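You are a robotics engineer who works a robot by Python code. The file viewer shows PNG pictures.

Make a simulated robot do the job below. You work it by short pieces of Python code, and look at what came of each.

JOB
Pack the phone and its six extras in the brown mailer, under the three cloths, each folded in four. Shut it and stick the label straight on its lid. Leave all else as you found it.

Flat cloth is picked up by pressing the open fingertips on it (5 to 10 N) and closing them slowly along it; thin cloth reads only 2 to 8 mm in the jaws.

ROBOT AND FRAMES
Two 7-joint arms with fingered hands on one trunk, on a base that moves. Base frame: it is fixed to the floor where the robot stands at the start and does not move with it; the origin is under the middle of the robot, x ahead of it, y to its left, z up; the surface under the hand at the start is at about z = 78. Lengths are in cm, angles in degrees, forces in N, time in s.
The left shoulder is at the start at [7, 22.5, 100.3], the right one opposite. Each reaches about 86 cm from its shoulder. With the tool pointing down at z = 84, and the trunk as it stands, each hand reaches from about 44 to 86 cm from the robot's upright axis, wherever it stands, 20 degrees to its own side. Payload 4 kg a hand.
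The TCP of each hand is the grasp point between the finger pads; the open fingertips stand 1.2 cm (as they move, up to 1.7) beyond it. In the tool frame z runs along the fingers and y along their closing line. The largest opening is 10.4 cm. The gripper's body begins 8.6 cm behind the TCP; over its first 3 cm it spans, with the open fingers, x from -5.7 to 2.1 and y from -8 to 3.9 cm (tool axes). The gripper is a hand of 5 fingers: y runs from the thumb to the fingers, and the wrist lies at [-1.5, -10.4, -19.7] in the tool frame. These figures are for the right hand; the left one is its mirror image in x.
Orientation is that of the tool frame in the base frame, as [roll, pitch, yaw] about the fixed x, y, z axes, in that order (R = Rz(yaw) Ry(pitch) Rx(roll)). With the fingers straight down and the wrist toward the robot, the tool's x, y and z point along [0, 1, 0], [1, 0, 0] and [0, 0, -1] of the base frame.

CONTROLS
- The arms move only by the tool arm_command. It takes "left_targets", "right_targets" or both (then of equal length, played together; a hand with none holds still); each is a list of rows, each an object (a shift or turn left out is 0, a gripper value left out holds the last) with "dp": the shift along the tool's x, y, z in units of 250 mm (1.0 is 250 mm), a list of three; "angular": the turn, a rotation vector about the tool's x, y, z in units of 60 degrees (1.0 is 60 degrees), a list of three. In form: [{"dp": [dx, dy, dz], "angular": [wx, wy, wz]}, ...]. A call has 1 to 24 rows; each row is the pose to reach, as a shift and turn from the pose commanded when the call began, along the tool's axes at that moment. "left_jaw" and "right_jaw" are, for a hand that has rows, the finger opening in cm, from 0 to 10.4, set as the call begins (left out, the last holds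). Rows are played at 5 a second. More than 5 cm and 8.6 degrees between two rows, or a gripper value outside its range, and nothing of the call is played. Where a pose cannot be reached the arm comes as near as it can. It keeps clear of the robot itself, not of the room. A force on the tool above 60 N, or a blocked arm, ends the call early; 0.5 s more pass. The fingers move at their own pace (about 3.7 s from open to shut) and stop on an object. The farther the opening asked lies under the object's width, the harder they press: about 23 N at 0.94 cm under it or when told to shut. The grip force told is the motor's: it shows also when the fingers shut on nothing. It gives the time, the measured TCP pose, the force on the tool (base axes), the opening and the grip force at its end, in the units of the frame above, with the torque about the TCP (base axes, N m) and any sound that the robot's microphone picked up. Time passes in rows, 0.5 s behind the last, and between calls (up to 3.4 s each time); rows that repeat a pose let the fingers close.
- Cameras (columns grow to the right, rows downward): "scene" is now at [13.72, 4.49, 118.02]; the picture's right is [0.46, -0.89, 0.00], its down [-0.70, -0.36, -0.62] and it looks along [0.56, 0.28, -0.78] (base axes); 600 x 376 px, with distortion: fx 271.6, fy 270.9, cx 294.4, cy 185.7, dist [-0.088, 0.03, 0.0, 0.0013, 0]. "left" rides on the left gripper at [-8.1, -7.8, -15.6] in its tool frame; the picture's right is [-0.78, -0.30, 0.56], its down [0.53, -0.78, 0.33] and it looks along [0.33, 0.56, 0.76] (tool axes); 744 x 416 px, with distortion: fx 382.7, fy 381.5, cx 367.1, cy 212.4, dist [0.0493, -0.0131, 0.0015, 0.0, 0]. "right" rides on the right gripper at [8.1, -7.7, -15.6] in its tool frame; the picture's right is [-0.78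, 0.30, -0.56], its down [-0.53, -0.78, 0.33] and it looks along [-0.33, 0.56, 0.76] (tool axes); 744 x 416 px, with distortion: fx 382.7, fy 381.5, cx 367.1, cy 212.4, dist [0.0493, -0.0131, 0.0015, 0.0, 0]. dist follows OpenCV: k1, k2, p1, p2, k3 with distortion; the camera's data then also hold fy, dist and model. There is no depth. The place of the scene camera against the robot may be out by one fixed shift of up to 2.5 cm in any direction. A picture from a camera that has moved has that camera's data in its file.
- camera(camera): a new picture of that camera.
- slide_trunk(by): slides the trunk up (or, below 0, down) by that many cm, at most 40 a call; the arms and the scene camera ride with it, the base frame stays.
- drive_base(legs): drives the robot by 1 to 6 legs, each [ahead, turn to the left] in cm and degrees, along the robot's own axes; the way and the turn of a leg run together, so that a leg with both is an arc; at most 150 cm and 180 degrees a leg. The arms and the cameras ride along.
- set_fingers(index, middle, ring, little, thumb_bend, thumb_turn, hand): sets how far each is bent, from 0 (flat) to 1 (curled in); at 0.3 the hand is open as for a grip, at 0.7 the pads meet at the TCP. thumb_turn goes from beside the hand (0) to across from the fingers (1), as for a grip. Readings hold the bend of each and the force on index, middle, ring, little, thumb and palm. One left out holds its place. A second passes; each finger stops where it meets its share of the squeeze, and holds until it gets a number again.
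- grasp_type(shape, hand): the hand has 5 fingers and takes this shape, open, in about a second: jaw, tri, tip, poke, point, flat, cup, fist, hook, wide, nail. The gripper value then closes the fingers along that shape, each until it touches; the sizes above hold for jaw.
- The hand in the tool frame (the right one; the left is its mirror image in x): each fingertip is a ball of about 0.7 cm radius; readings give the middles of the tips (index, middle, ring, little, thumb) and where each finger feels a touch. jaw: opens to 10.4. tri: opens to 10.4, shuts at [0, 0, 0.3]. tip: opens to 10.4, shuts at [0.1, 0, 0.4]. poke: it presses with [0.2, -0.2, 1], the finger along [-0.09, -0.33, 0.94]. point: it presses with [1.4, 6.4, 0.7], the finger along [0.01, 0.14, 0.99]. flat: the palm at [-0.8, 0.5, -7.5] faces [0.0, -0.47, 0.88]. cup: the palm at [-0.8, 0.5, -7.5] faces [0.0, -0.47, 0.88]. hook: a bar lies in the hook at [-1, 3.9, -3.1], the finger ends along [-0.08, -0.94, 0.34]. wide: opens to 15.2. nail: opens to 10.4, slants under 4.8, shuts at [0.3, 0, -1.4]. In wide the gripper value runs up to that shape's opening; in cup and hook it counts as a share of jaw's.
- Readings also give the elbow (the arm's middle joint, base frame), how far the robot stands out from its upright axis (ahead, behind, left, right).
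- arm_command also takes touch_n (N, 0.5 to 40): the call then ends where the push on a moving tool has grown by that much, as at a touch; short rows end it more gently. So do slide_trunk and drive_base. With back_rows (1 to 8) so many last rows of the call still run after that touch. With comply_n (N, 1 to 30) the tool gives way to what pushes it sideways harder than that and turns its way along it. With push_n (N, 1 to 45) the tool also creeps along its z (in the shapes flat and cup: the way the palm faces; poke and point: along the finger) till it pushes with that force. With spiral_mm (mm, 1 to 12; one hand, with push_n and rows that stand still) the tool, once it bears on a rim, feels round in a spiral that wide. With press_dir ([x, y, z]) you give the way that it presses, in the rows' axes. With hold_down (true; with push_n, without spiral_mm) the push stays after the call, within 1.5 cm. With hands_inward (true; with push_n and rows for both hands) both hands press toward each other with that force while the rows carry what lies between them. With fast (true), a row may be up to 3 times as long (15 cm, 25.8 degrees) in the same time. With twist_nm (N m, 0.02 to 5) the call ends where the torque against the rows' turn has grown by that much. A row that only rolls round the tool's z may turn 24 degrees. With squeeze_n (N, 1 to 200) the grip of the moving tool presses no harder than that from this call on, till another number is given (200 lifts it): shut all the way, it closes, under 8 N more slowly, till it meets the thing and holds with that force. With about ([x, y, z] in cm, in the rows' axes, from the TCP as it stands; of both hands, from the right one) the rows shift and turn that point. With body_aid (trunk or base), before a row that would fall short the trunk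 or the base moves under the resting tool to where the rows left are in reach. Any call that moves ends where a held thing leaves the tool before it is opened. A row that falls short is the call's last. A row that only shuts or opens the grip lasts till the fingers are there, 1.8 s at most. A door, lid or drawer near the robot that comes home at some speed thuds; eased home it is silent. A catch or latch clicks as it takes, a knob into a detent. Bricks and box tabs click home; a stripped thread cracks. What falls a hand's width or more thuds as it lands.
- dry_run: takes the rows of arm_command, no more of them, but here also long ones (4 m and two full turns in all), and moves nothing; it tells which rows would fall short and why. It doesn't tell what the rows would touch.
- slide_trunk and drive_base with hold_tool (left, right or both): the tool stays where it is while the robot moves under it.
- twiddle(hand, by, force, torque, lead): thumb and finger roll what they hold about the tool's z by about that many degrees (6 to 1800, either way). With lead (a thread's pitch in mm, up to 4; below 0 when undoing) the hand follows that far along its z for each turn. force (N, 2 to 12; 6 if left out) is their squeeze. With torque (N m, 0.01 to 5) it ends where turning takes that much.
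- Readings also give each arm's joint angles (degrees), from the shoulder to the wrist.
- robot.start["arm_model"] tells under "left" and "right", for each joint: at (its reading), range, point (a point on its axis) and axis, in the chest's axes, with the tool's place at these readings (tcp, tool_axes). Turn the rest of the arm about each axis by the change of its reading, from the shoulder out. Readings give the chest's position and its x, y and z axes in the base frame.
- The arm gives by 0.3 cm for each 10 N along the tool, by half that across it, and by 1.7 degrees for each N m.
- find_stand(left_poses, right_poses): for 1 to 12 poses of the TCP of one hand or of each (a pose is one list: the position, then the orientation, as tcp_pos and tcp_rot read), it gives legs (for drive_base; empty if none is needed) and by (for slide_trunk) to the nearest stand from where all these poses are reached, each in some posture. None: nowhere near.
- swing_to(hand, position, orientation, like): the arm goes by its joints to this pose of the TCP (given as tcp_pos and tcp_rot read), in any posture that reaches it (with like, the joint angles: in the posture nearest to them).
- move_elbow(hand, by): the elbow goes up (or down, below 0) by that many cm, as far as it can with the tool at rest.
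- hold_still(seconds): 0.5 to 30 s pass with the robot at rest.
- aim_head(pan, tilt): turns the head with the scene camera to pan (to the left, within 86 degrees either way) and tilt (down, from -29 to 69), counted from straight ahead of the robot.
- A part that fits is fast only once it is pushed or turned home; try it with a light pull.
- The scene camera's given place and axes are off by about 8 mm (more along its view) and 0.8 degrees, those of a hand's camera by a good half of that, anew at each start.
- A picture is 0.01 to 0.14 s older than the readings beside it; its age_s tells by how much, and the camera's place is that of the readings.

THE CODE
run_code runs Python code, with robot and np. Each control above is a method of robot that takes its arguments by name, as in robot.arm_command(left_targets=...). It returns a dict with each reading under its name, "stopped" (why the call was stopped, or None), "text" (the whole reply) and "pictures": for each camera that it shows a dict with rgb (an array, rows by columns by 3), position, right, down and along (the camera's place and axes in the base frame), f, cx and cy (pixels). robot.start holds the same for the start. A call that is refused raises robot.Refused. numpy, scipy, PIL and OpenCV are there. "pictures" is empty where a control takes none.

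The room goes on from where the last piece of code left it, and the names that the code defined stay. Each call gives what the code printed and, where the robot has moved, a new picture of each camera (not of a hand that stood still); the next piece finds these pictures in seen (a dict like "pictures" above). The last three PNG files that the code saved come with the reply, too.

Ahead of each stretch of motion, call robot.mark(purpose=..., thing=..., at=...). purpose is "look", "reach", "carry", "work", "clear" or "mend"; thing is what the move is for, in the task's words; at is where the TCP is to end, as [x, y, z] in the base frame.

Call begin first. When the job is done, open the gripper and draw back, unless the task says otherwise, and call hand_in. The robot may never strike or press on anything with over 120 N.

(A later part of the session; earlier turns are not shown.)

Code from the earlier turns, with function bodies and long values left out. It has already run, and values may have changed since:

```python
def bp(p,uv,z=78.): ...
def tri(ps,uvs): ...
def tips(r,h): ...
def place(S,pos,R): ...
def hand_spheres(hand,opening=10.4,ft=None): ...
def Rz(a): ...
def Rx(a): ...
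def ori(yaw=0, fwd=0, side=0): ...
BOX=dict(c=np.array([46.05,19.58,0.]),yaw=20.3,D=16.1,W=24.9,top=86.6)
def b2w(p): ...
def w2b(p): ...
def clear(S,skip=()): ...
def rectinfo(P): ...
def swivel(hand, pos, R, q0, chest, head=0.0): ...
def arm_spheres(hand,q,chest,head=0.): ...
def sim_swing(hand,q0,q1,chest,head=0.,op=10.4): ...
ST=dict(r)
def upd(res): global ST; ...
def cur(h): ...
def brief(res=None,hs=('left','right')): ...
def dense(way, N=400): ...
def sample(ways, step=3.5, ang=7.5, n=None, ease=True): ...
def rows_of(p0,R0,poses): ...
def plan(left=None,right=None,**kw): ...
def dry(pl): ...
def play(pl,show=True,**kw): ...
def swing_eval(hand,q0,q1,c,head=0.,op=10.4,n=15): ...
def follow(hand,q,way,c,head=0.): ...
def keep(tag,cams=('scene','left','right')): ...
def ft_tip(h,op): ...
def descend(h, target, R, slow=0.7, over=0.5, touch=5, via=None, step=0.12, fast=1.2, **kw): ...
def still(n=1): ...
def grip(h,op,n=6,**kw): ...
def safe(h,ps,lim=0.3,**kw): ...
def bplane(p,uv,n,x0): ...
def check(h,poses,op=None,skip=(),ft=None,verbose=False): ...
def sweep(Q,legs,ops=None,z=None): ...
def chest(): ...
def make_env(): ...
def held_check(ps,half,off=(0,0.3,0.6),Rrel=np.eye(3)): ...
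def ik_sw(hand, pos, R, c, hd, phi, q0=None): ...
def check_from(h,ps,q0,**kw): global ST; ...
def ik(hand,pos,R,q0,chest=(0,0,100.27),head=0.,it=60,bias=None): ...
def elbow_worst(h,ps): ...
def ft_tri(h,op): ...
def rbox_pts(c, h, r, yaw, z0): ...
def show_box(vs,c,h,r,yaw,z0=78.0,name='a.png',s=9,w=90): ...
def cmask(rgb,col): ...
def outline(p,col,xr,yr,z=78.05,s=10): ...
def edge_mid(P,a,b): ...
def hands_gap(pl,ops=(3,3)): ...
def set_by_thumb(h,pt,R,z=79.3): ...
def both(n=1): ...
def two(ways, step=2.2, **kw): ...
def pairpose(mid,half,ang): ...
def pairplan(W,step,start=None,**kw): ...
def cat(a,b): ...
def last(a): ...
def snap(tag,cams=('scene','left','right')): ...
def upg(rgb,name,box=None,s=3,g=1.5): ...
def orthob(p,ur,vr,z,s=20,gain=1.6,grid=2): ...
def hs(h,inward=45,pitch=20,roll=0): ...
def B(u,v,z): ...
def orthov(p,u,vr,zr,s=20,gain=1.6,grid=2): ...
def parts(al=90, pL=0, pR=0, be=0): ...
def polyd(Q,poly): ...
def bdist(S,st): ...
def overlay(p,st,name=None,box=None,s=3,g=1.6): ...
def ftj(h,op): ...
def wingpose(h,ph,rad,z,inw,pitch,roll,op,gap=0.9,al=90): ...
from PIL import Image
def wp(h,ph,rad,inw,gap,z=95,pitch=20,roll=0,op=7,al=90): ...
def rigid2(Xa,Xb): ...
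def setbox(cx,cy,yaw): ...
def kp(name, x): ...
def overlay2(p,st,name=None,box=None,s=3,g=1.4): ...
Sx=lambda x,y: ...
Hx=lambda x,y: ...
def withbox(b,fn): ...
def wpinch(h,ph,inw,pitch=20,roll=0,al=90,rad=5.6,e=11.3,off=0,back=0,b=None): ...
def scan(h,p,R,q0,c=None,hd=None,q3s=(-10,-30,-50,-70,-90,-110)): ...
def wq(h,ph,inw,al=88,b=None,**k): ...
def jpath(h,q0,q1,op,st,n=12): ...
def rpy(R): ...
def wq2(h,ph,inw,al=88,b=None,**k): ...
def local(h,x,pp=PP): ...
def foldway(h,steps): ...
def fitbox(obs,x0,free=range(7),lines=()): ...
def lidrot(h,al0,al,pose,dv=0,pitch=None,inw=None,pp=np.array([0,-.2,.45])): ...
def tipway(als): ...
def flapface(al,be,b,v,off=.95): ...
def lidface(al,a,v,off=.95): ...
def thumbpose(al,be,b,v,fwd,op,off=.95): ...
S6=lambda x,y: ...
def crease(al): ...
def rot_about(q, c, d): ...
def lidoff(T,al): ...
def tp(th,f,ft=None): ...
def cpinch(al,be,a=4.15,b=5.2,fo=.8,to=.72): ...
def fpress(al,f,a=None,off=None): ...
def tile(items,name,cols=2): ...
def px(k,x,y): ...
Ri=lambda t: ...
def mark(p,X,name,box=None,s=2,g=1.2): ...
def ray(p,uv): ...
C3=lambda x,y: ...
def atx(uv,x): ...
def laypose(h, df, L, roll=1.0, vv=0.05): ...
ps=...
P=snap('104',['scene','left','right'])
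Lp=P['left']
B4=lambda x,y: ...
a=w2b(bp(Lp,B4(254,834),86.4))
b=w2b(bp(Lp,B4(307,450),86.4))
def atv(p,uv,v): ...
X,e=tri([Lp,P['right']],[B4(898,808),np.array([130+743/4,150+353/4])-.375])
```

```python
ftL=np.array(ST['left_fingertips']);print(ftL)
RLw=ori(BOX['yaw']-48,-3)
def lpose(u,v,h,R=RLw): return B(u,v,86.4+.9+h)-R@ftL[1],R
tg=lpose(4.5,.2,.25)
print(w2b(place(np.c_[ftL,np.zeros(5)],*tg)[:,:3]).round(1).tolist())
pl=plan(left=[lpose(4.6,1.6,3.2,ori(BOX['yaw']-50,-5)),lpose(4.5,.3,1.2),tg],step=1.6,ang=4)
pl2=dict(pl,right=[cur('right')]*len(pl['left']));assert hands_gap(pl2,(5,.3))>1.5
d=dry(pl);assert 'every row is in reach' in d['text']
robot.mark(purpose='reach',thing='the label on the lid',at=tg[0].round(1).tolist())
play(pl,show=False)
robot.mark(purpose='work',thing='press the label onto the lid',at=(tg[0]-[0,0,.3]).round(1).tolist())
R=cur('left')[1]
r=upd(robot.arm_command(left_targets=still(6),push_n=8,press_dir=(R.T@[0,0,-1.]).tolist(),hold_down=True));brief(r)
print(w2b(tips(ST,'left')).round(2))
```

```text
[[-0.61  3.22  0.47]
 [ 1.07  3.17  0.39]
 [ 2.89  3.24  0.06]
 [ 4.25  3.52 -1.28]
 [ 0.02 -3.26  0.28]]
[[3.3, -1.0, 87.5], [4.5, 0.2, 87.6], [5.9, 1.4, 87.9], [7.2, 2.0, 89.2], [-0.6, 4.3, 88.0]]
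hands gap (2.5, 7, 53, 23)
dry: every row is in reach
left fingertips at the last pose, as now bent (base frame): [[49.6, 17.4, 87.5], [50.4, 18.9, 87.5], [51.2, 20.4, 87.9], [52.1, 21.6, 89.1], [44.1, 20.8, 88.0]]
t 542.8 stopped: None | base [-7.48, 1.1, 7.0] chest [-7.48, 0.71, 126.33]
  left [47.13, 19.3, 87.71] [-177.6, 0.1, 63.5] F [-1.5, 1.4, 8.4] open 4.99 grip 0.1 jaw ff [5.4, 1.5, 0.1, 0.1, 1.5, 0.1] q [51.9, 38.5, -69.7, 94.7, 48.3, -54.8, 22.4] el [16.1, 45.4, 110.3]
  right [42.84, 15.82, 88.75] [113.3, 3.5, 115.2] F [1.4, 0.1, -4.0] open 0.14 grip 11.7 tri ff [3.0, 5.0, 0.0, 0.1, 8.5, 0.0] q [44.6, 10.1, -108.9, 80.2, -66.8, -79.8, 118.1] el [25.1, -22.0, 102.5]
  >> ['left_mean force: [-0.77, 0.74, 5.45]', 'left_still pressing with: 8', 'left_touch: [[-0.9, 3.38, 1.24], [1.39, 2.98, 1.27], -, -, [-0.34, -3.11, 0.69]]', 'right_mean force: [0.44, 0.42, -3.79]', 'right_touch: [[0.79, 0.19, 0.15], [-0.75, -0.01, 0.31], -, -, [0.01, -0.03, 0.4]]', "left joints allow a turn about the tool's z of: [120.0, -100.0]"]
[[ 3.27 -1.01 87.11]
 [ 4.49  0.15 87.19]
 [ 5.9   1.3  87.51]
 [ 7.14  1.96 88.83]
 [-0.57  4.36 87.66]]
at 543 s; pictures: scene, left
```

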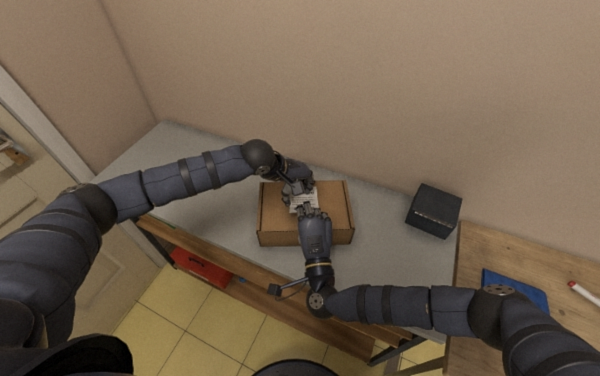

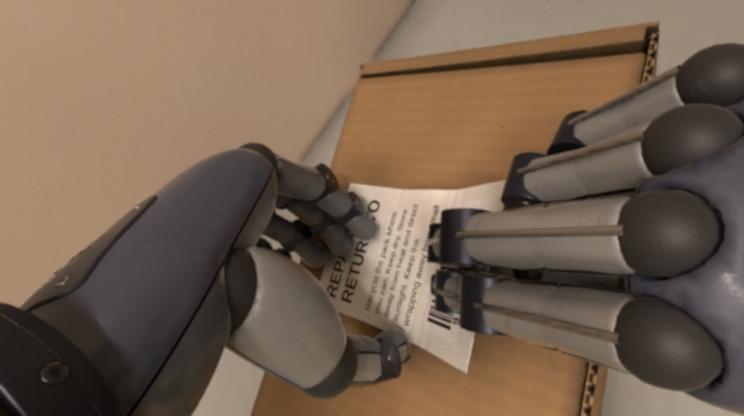

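```python
p0,R0=cur('right');q0=w2b(p0);Rs=ori(BOX['yaw'],66)
ftS=ft_tri('right',1.7);ftS[:2,2]=.45;ftS[4,2]=.3
fw_=max((Rz(-BOX['yaw'])@Rs@ftS[i])[0] for i in (0,1));stop=B(-8.2-fw_-.85-.15,-1.5,83.2)
way=[(b2w(q0+[-1.2,0,.75]),R0),(b2w(q0+[-4,0,.7]),R0),(b2w(q0+[-6.8,-.5,-.6]),Rs),(stop+b2w([-.8,0,0])-b2w([0,0,0])+[0,0,1.5],Rs),(stop,Rs)]
pl=plan(right=way,step=1.5,ang=4);pl['right']=[(p0+[0,0,.3],R0),(p0+[0,0,.6],R0)]+[(p+[0,0,.4*(i==0)],R) for i,(p,R) in enumerate(pl['right'])]
for p,R in pl['right']: print(w2b(p).round(1),clear(place(hand_spheres('right',1.7,ftS),p,R)))
check('right',pl['right'],op=1.7,ft=ftS)
d=dry(pl);assert 'every row is in reach' in d['text']
```

```text
[-3.7  0.1 89. ] (0.41, 'front', 52)
[-3.7  0.1 89.4] (0.71, 'front', 52)
[-4.2  0.1 89.6] (1.0, 'lid', 53)
[-5.6  0.1 89.5] (0.86, 'lid', 54)
[-7.1  0.2 89.5] (0.84, 'lid', 55)
[-8.5  0.1 89.3] (0.88, 'front', 55)
[-9.9 -0.1 88.7] (1.57, 'front', 55)
[-10.6  -0.6  87.7] (2.17, 'front', 55)
[-10.9  -1.2  86.4] (1.41, 'front', 31)
[-11.   -1.5  84.9] (1.2, 'front', 31)
[-10.5  -1.5  83.6] (0.71, 'front', 31)
[-10.2  -1.5  83.2] (0.4, 'front', 31)
right 12 rows; hand (0.4, 'front', 31, 11) arm (3.61, 'table', 16, 11) ikerr 0.01 q [  36.   11. -112.   77.  -72.  -88.  123.] elbow [ 21. -23.  99.]
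dry: every row is in reach
right fingertips at the last pose, as now bent (base frame): [[37.6, 12.8, 83.7], [38.2, 11.3, 83.5], [32.5, 7.3, 85.5], [32.5, 6.0, 85.5], [37.3, 11.9, 82.7]]
at 543 s; pictures: scene
```

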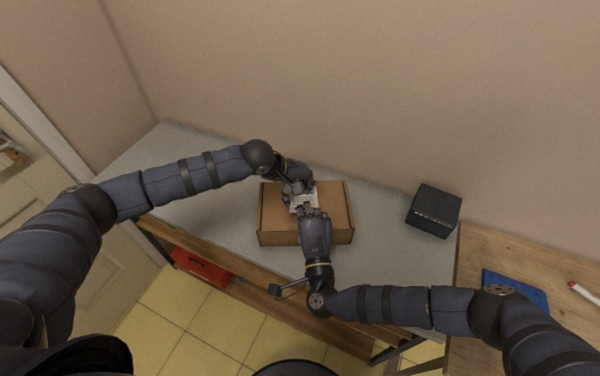

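```python
robot.mark(purpose='clear',thing='the label',at=stop.round(1).tolist())
rest=pl['right'][6:]
play({'right':pl['right'][:6]},right_jaw=1.7);brief(None,('left',))
P=snap('105',['scene','left','right'])
upg(P['left']['rgb'],'b.png',(280,100,640,416),4,1.2)
upg(P['right']['rgb'],'c.png',(100,100,480,416),3,1.4)
```

```text
t 544.7 stopped: None | base [-7.49, 1.1, 7.0] chest [-7.48, 0.67, 126.36]
  right [38.33, 13.91, 89.32] [113.6, 2.9, 114.6] F [-0.6, 0.8, -3.5] open 1.94 grip 0.0 tri ff [0.0, 0.0, 0.1, 0.0, 0.6, 0.0] q [42.9, 13.0, -111.7, 89.1, -67.8, -85.8, 113.5] el [24.4, -23.79, 102.0]
  >> ['left_still pressing with: 8', 'left_touch: [-, [1.28, 3.1, 1.23], -, -, -]', 'right_touch: [-, -, -, -, [-0.1, -1.07, 0.11]]', "right joints allow a turn about the tool's z of: [100.0, -160.0]"]
t 544.7 stopped: None | base [-7.49, 1.1, 7.0] chest [-7.48, 0.67, 126.36]
  left [47.13, 19.18, 87.69] [-177.7, 0.1, 63.4] F [-0.5, -1.5, 7.5] open 5.04 grip 0.0 jaw ff [0.0, 7.0, 0.1, 0.0, 0.1, 0.1] q [51.8, 38.5, -69.7, 94.7, 48.2, -54.6, 22.4] el [16.1, 45.4, 110.2]
  >> ['left_still pressing with: 8', 'left_touch: [-, [1.28, 3.1, 1.23], -, -, -]', 'right_touch: [-, -, -, -, [-0.1, -1.07, 0.11]]', "right joints allow a turn about the tool's z of: [100.0, -160.0]"]
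at 545 s; pictures: scene, right, b.png, c.png
```

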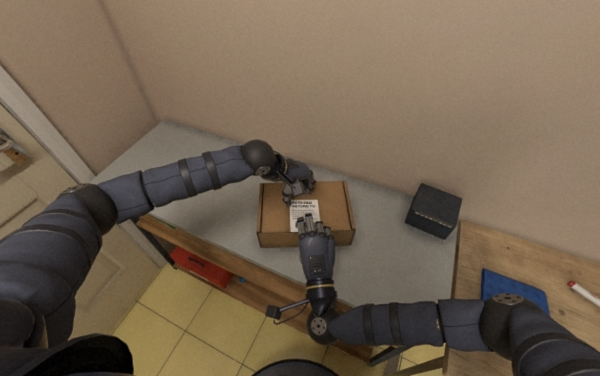

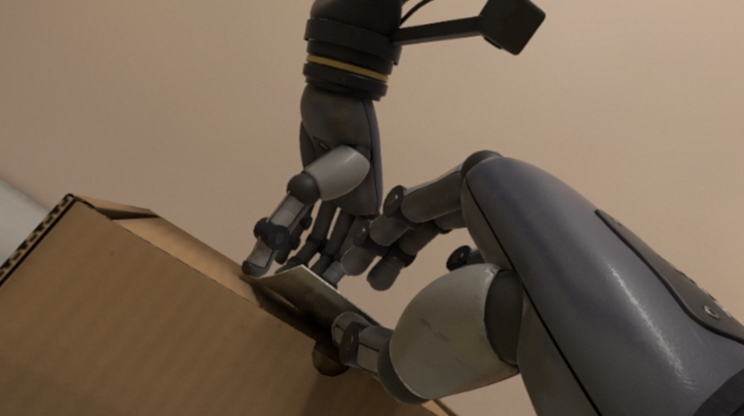

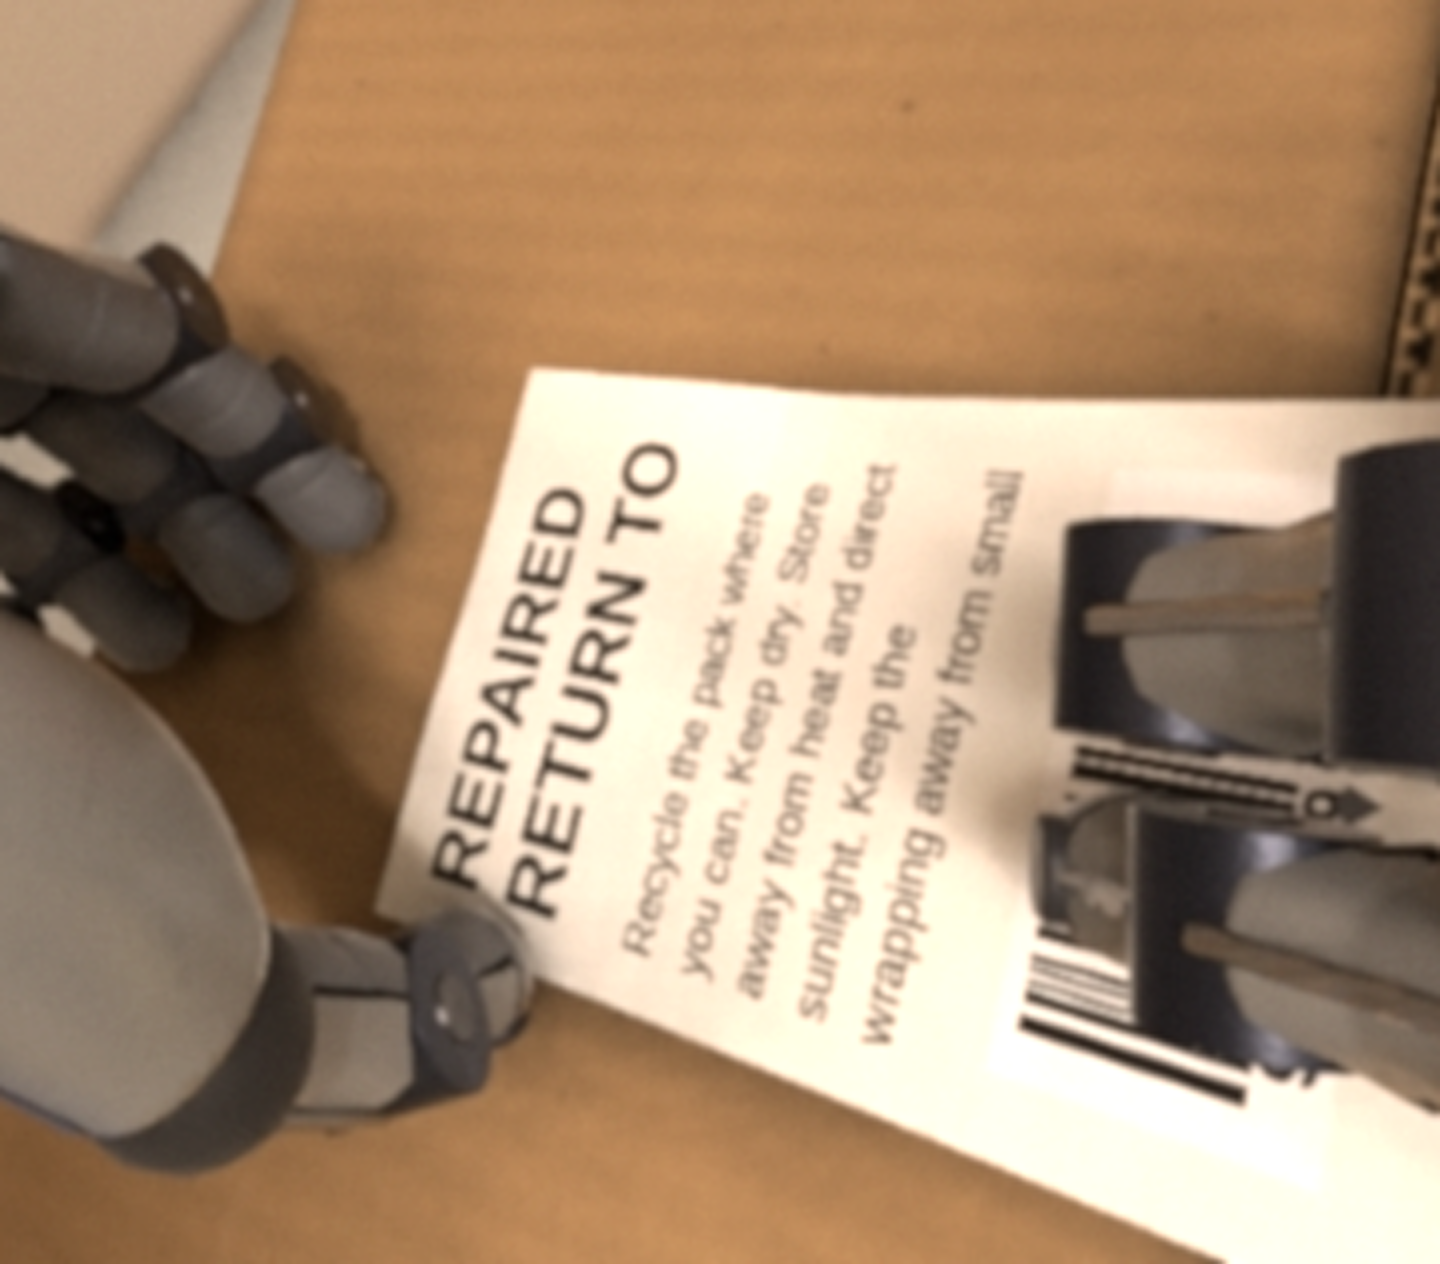

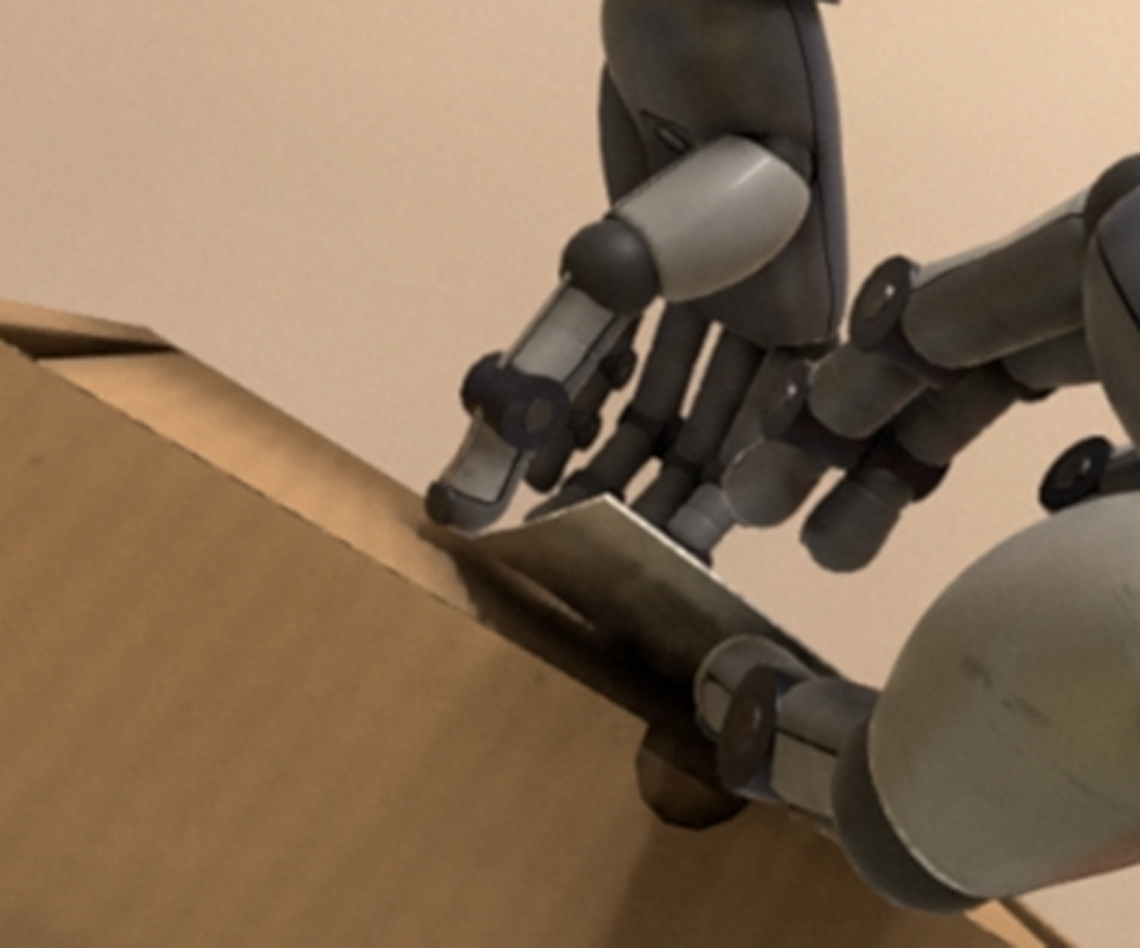

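```python
Lp,Rp_=P['left'],P['right'];B4=lambda x,y:np.array([280+x/4,100+y/4])-.375;C3=lambda x,y:np.array([100+x/3,100+y/3])-.333
a=w2b(bp(Lp,B4(376,912),86.4));b=w2b(bp(Lp,B4(531,367),86.4));print(a.round(2),b.round(2),np.degrees(np.arctan2(*(a-b)[[1,0]])))
for uv in ((531,367),(680,381),(830,395),(1100,399),(1430,402)): print(atv(Lp,B4(*uv),b[1]).round(2),end=' ')
print()
for uv in ((607,495),(540,520),(485,537)): print(atv(Rp_,C3(*uv),a[1]).round(2),end=' ')
print('\nthumb',w2b(tips(ST,'right')).round(2),ST['right_fingertips'],ST['right_bend'] if 'right_bend' in ST else [k for k in ST if 'bend' in k])
print(ST['text'])
Image.fromarray(orthob(Lp,(-12,9),(-13,13),86.4,s=40,gain=1.0)).save('a.png')
upg(Rp_['rgb'],'c.png',(220,230,420,380),7,2.2)
```

```text
[ 1.24  3.74 86.4 ] [ 1.19 -3.78 86.4 ] 89.60396396372822
[ 1.19 -3.78 86.4 ] [-1.09 -3.78 86.53] [-3.07 -3.78 86.65] [-6.14 -3.78 87.57] [-8.83 -3.78 88.43] 
[-10.24   3.74  88.85] [-7.13  3.74 88.01] [-3.42  3.74 87.12] 
thumb [[ -7.74   1.06  90.48]
 [ -7.56  -0.69  90.56]
 [-13.8   -2.66  91.  ]
 [-14.4   -3.78  91.21]
 [ -9.16  -0.08  87.67]] [[0.94, 1.46, 0.33], [-0.82, 1.49, 0.42], [-2.49, -0.72, -5.53], [-3.58, -0.84, -6.19], [0.02, -1.75, 0.13]] [0.64, 0.64, 0.95, 0.96, 0.62, 1.0]
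t: 544.7
left_tcp_pos: [47.13, 19.18, 87.69]
left_tcp_rot: [-177.7, 0.1, 63.4]
left_contact_force: [-0.5, -1.5, 7.5]
left_still pressing with: 8
left_torque: [0.23, -0.19, 0.03]
left_opening: 5.04
left_finger_force: 0.0
left_shape: jaw
left_bend: [0.51, 0.5, 0.51, 0.51, 0.51, 1.0]
left_finger forces: [0.0, 7.0, 0.1, 0.0, 0.1, 0.1]
left_fingertips: [[-0.59, 3.25, 0.31], [1.07, 3.17, 0.39], [2.89, 3.24, 0.06], [4.25, 3.52, -1.28], [0.0, -3.24, 0.33]]
left_touch: [-, [1.28, 3.1, 1.23], -, -, -]
left_joint angles: [51.8, 38.5, -69.7, 94.7, 48.2, -54.6, 22.4]
left_elbow: [16.1, 45.4, 110.2]
right_tcp_pos: [38.33, 13.91, 89.32]
right_tcp_rot: [113.6, 2.9, 114.6]
right_contact_force: [-0.6, 0.8, -3.5]
right_torque: [0.28, -0.35, -0.29]
right_opening: 1.94
right_finger_force: 0.0
right_shape: tri
right_bend: [0.64, 0.64, 0.95, 0.96, 0.62, 1.0]
right_finger forces: [0.0, 0.0, 0.1, 0.0, 0.6, 0.0]
right_fingertips: [[0.94, 1.46, 0.33], [-0.82, 1.49, 0.42], [-2.49, -0.72, -5.53], [-3.58, -0.84, -6.19], [0.02, -1.75, 0.13]]
right_touch: [-, -, -, -, [-0.1, -1.07, 0.11]]
right_joint angles: [42.9, 13.0, -111.7, 89.1, -67.8, -85.8, 113.5]
right_elbow: [24.4, -23.79, 102.0]
right joints allow a turn about the tool's z of: [100.0, -160.0]
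trunk travel left (down, up): [-75.8, 18.2]
robot x, y, heading: [-7.49, 1.1, 7.0]
stands out: [64.0, 27.0, 49.0, 35.0]
chest position: [-7.48, 0.67, 126.36]
chest axes: [[0.9928, 0.1198, 0.0006], [-0.1198, 0.9928, 0.0002], [-0.0005, -0.0002, 1.0]]
head pan, tilt: [14.0, 50.1]
at 545 s; pictures: a.png, c.png
```

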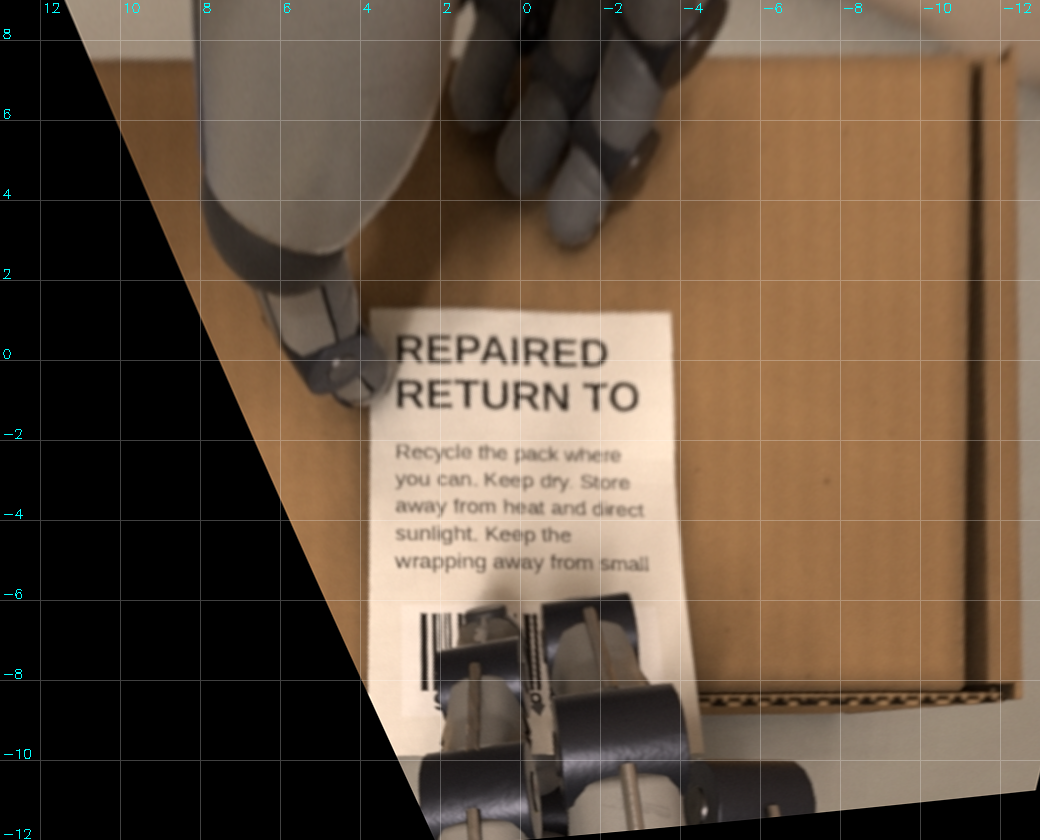

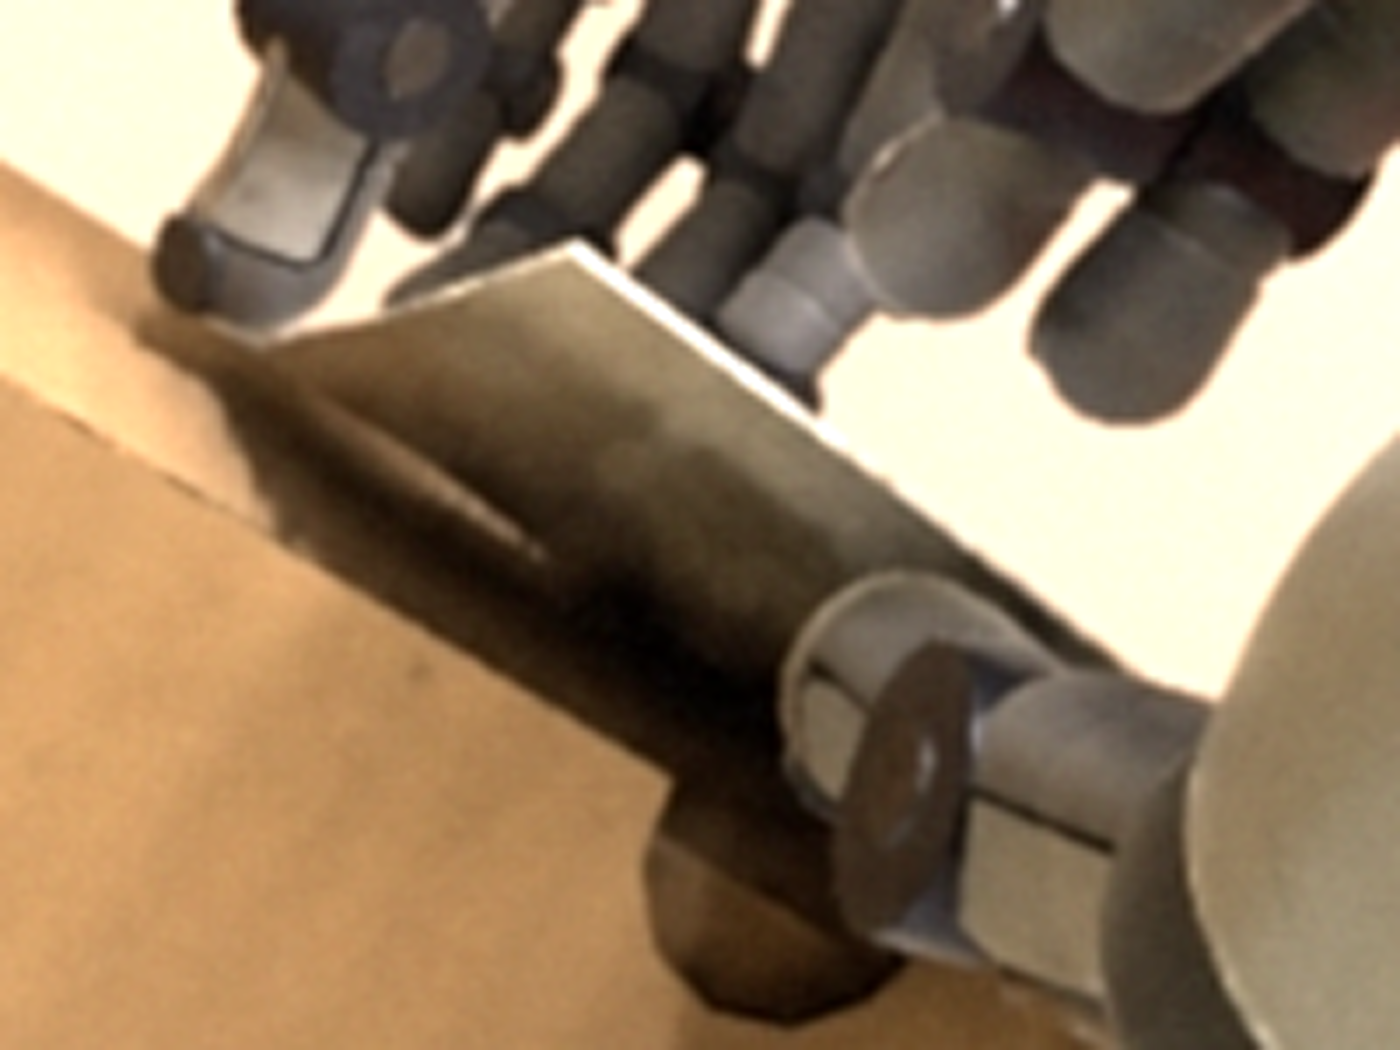

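```python
setbox(*b2w([-.42,-.03,0])[:2],BOX['yaw'])
robot.mark(purpose='mend',thing='the label, which slid forward on the lid',at=B(-1.4,.05,93.8).round(1).tolist())
RLt=ori(BOX['yaw']-55,-18);ftL=np.array(ST['left_fingertips'])
def lthumb(u,v,h,R=None):
    R=RLt if R is None else R;return B(u,v,86.4+.72+h)-R@ftL[4],R
pl0,Rl0=cur('left');hov=lthumb(3.6,11.5,6.0)
plL=plan(left=[(pl0+[0,0,1.5],Rl0),lthumb(1.5,7.5,4.2,ori(BOX['yaw']-52,-10)),hov],n=8)['left']
print(w2b(place(np.c_[ftL,np.zeros(5)],*hov)[:,:3]).round(1).tolist())
pl={'left':plL,'right':[cur('right')]*8};assert hands_gap(pl,(5,1))>1.5
d=dry(pl);assert 'every row is in reach' in d['text']
play(pl,right_jaw=0,squeeze_n=6)
print(ST['right_fingertips'])
P=snap('106',['scene','left','right'])
upg(P['left']['rgb'],'b.png',None,2,1.2)
upg(P['right']['rgb'],'c.png',(130,150,430,416),4,1.6)
```

```text
[[6.7, 6.1, 91.1], [8.0, 7.1, 91.1], [9.6, 8.0, 91.4], [11.1, 8.3, 92.6], [3.6, 11.5, 93.1]]
hands gap (5.95, 0, 52, 23)
dry: every row is in reach
left fingertips at the last pose, as now bent (base frame): [[49.8, 25.1, 90.7], [50.7, 26.6, 90.6], [51.7, 28.0, 91.0], [53.1, 28.8, 92.1], [45.0, 29.1, 92.8]]
right fingertips at the last pose, as now bent (base frame): [[38.8, 15.2, 90.5], [39.5, 13.7, 90.6], [34.4, 9.5, 91.0], [34.4, 8.3, 91.2], [37.9, 13.7, 87.7]]
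t 546.8 stopped: None | base [-7.49, 1.1, 7.0] chest [-7.39, 0.71, 126.36]
  left [47.7, 27.25, 92.02] [-161.5, 0.0, 56.8] F [0.4, -3.2, -0.6] open 5.06 grip 0.1 jaw ff [0.0, 0.1, 0.0, 0.0, 0.0, 0.0] q [62.7, 39.0, -69.2, 83.0, 68.9, -71.7, 0.1] el [18.5, 45.9, 114.7]
  right [38.4, 13.94, 89.29] [113.6, 2.9, 114.7] F [0.4, 0.8, -3.4] open 0.29 grip 5.7 tri ff [1.3, 1.4, 0.0, 0.0, 1.8, 0.1] q [43.0, 13.1, -111.7, 89.2, -67.8, -85.7, 113.5] el [24.4, -23.79, 102.0]
  >> ['right_touch: [[0.85, -0.29, 0.33], [-0.77, -0.31, 0.18], -, -, [-0.04, -0.44, 0.18]]', "left joints allow a turn about the tool's z of: [70.0, -150.0]", "right joints allow a turn about the tool's z of: [100.0, -160.0]"]
[[0.87, 0.35, 0.38], [-0.81, 0.21, 0.21], [-2.54, -0.55, -6.4], [-3.64, -0.7, -6.88], [0.1, -1.1, 0.2]]
at 547 s; pictures: scene, right, left, b.png, c.png
```

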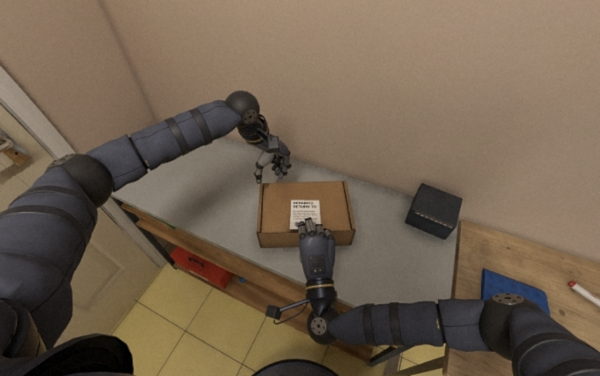

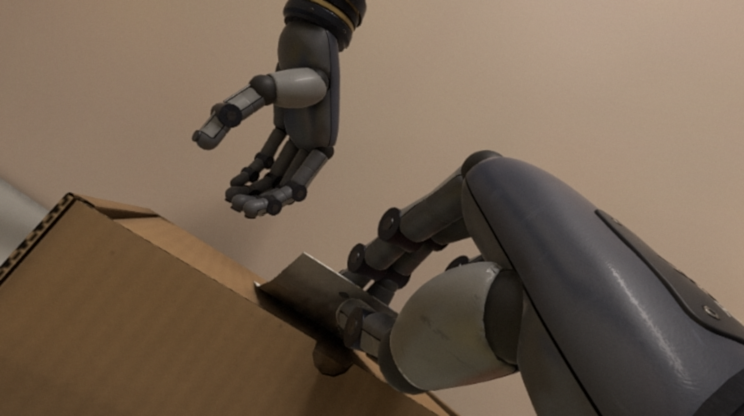

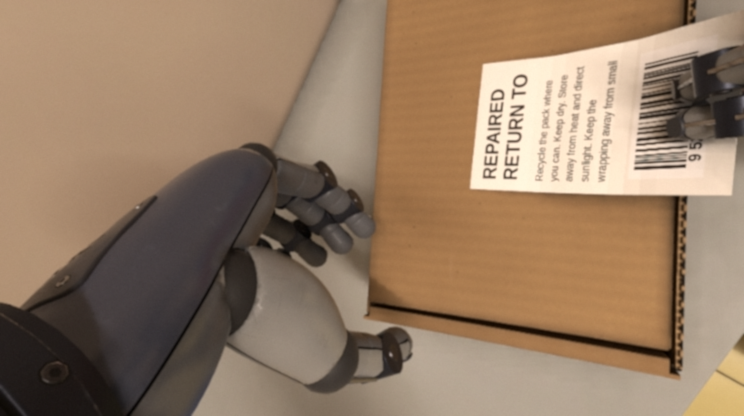

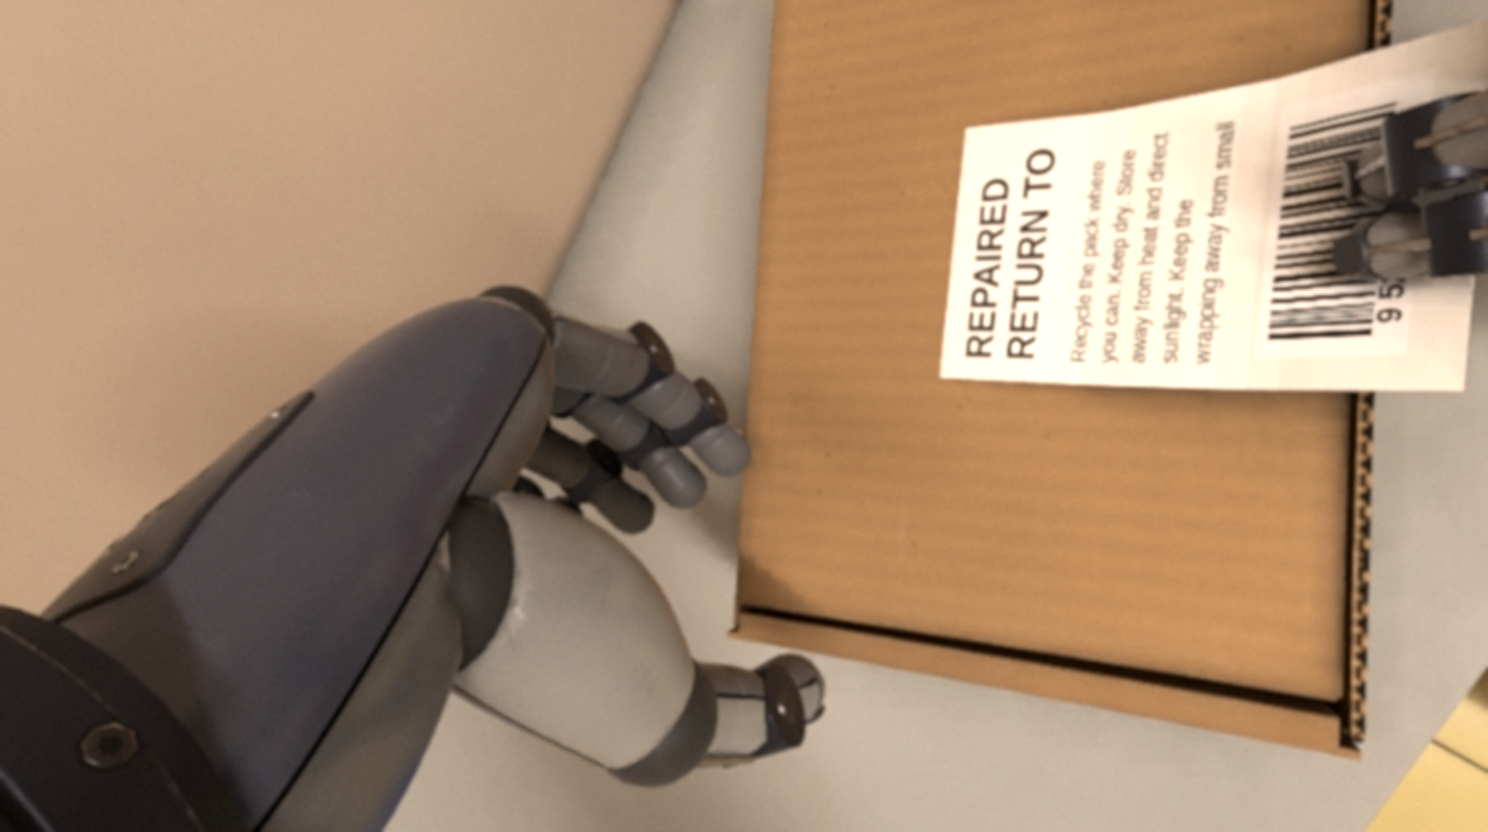

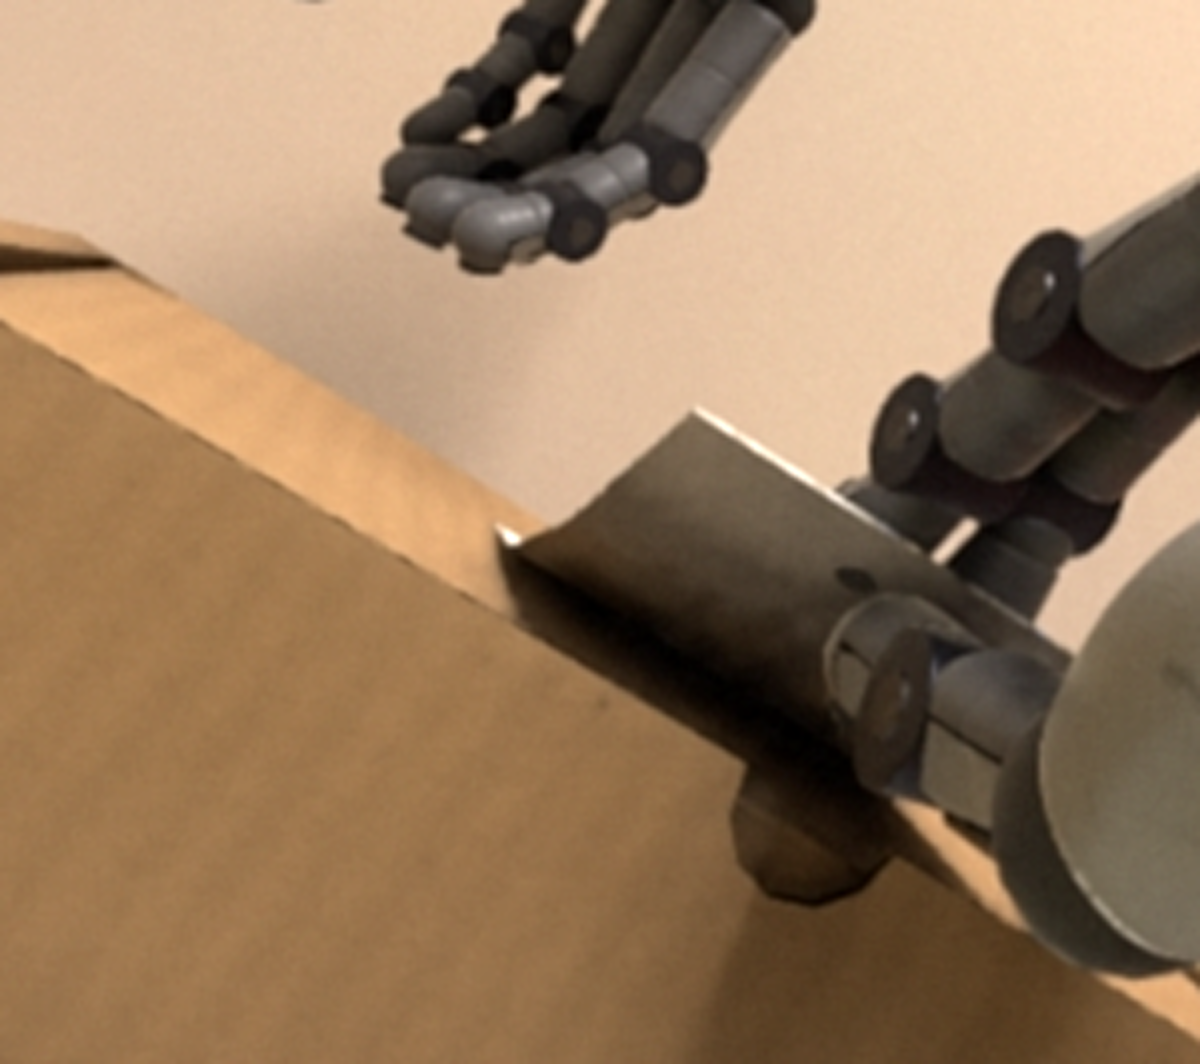

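```python
Lp=P['left']
a=w2b(bp(Lp,Hx(940,377),86.4));b=w2b(bp(Lp,Hx(966,127),86.4));print(a.round(2),b.round(2))
cs={n:w2b(bp(Lp,Hx(*uv),86.4)).round(2) for n,uv in (('BL',(729,633)),('FL',(1360,757)),('gapB',(742,607)),('gapF',(1342,709)))};print(cs)
pr,Rr=cur('right');ppR=np.array([.03,-.4,.25]);pin=w2b(pr+Rr@ppR);far=(a+b)/2;print(pin,np.linalg.norm(far-pin))
def arcpose(faru,h,L,R,vv): return B(faru-np.sqrt(L*L-h*h),vv,86.4+h)-R@ppR,R
ps=[arcpose(far[0],h,L,Rr,pin[1]) for h,L in ((2.9,9.68),(3.5,9.65),(4.2,9.62),(4.9,9.58),(5.3,9.55))]
play({'right':ps})
P=snap('107',['left','right'])
upg(P['left']['rgb'],'b.png',(380,0,744,300),4,1.0)
upg(P['right']['rgb'],'c.png',(130,150,430,416),4,1.6)
```

```text
[ 1.76  3.46 86.4 ] [ 1.5  -4.05 86.4 ]
{'BL': array([ 8.14, 12.15, 86.4 ]), 'FL': array([-8.2 , 12.09, 86.4 ]), 'gapB': array([ 7.73, 11.24, 86.4 ]), 'gapF': array([-7.85, 11.08, 86.4 ])}
[-8.01  0.06 88.82] 9.950564410807106
t 548.2 stopped: None | base [-7.49, 1.1, 7.0] chest [-7.4, 0.71, 126.36]
  right [39.92, 14.59, 92.22] [113.7, 2.9, 114.7] F [-0.3, 1.3, -3.1] open 0.14 grip 6.5 tri ff [1.9, 1.8, 0.0, 0.0, 3.2, 0.0] q [45.5, 13.9, -109.1, 92.9, -65.3, -83.7, 110.3] el [25.5, -24.1, 103.1]
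  >> ['right_touch: [[0.94, -0.37, 0.24], [-0.92, -0.53, 0.21], -, -, [-0.01, -0.45, 0.19]]', "right joints allow a turn about the tool's z of: [90.0, -160.0]"]
at 548 s; pictures: scene, right, b.png, c.png
```

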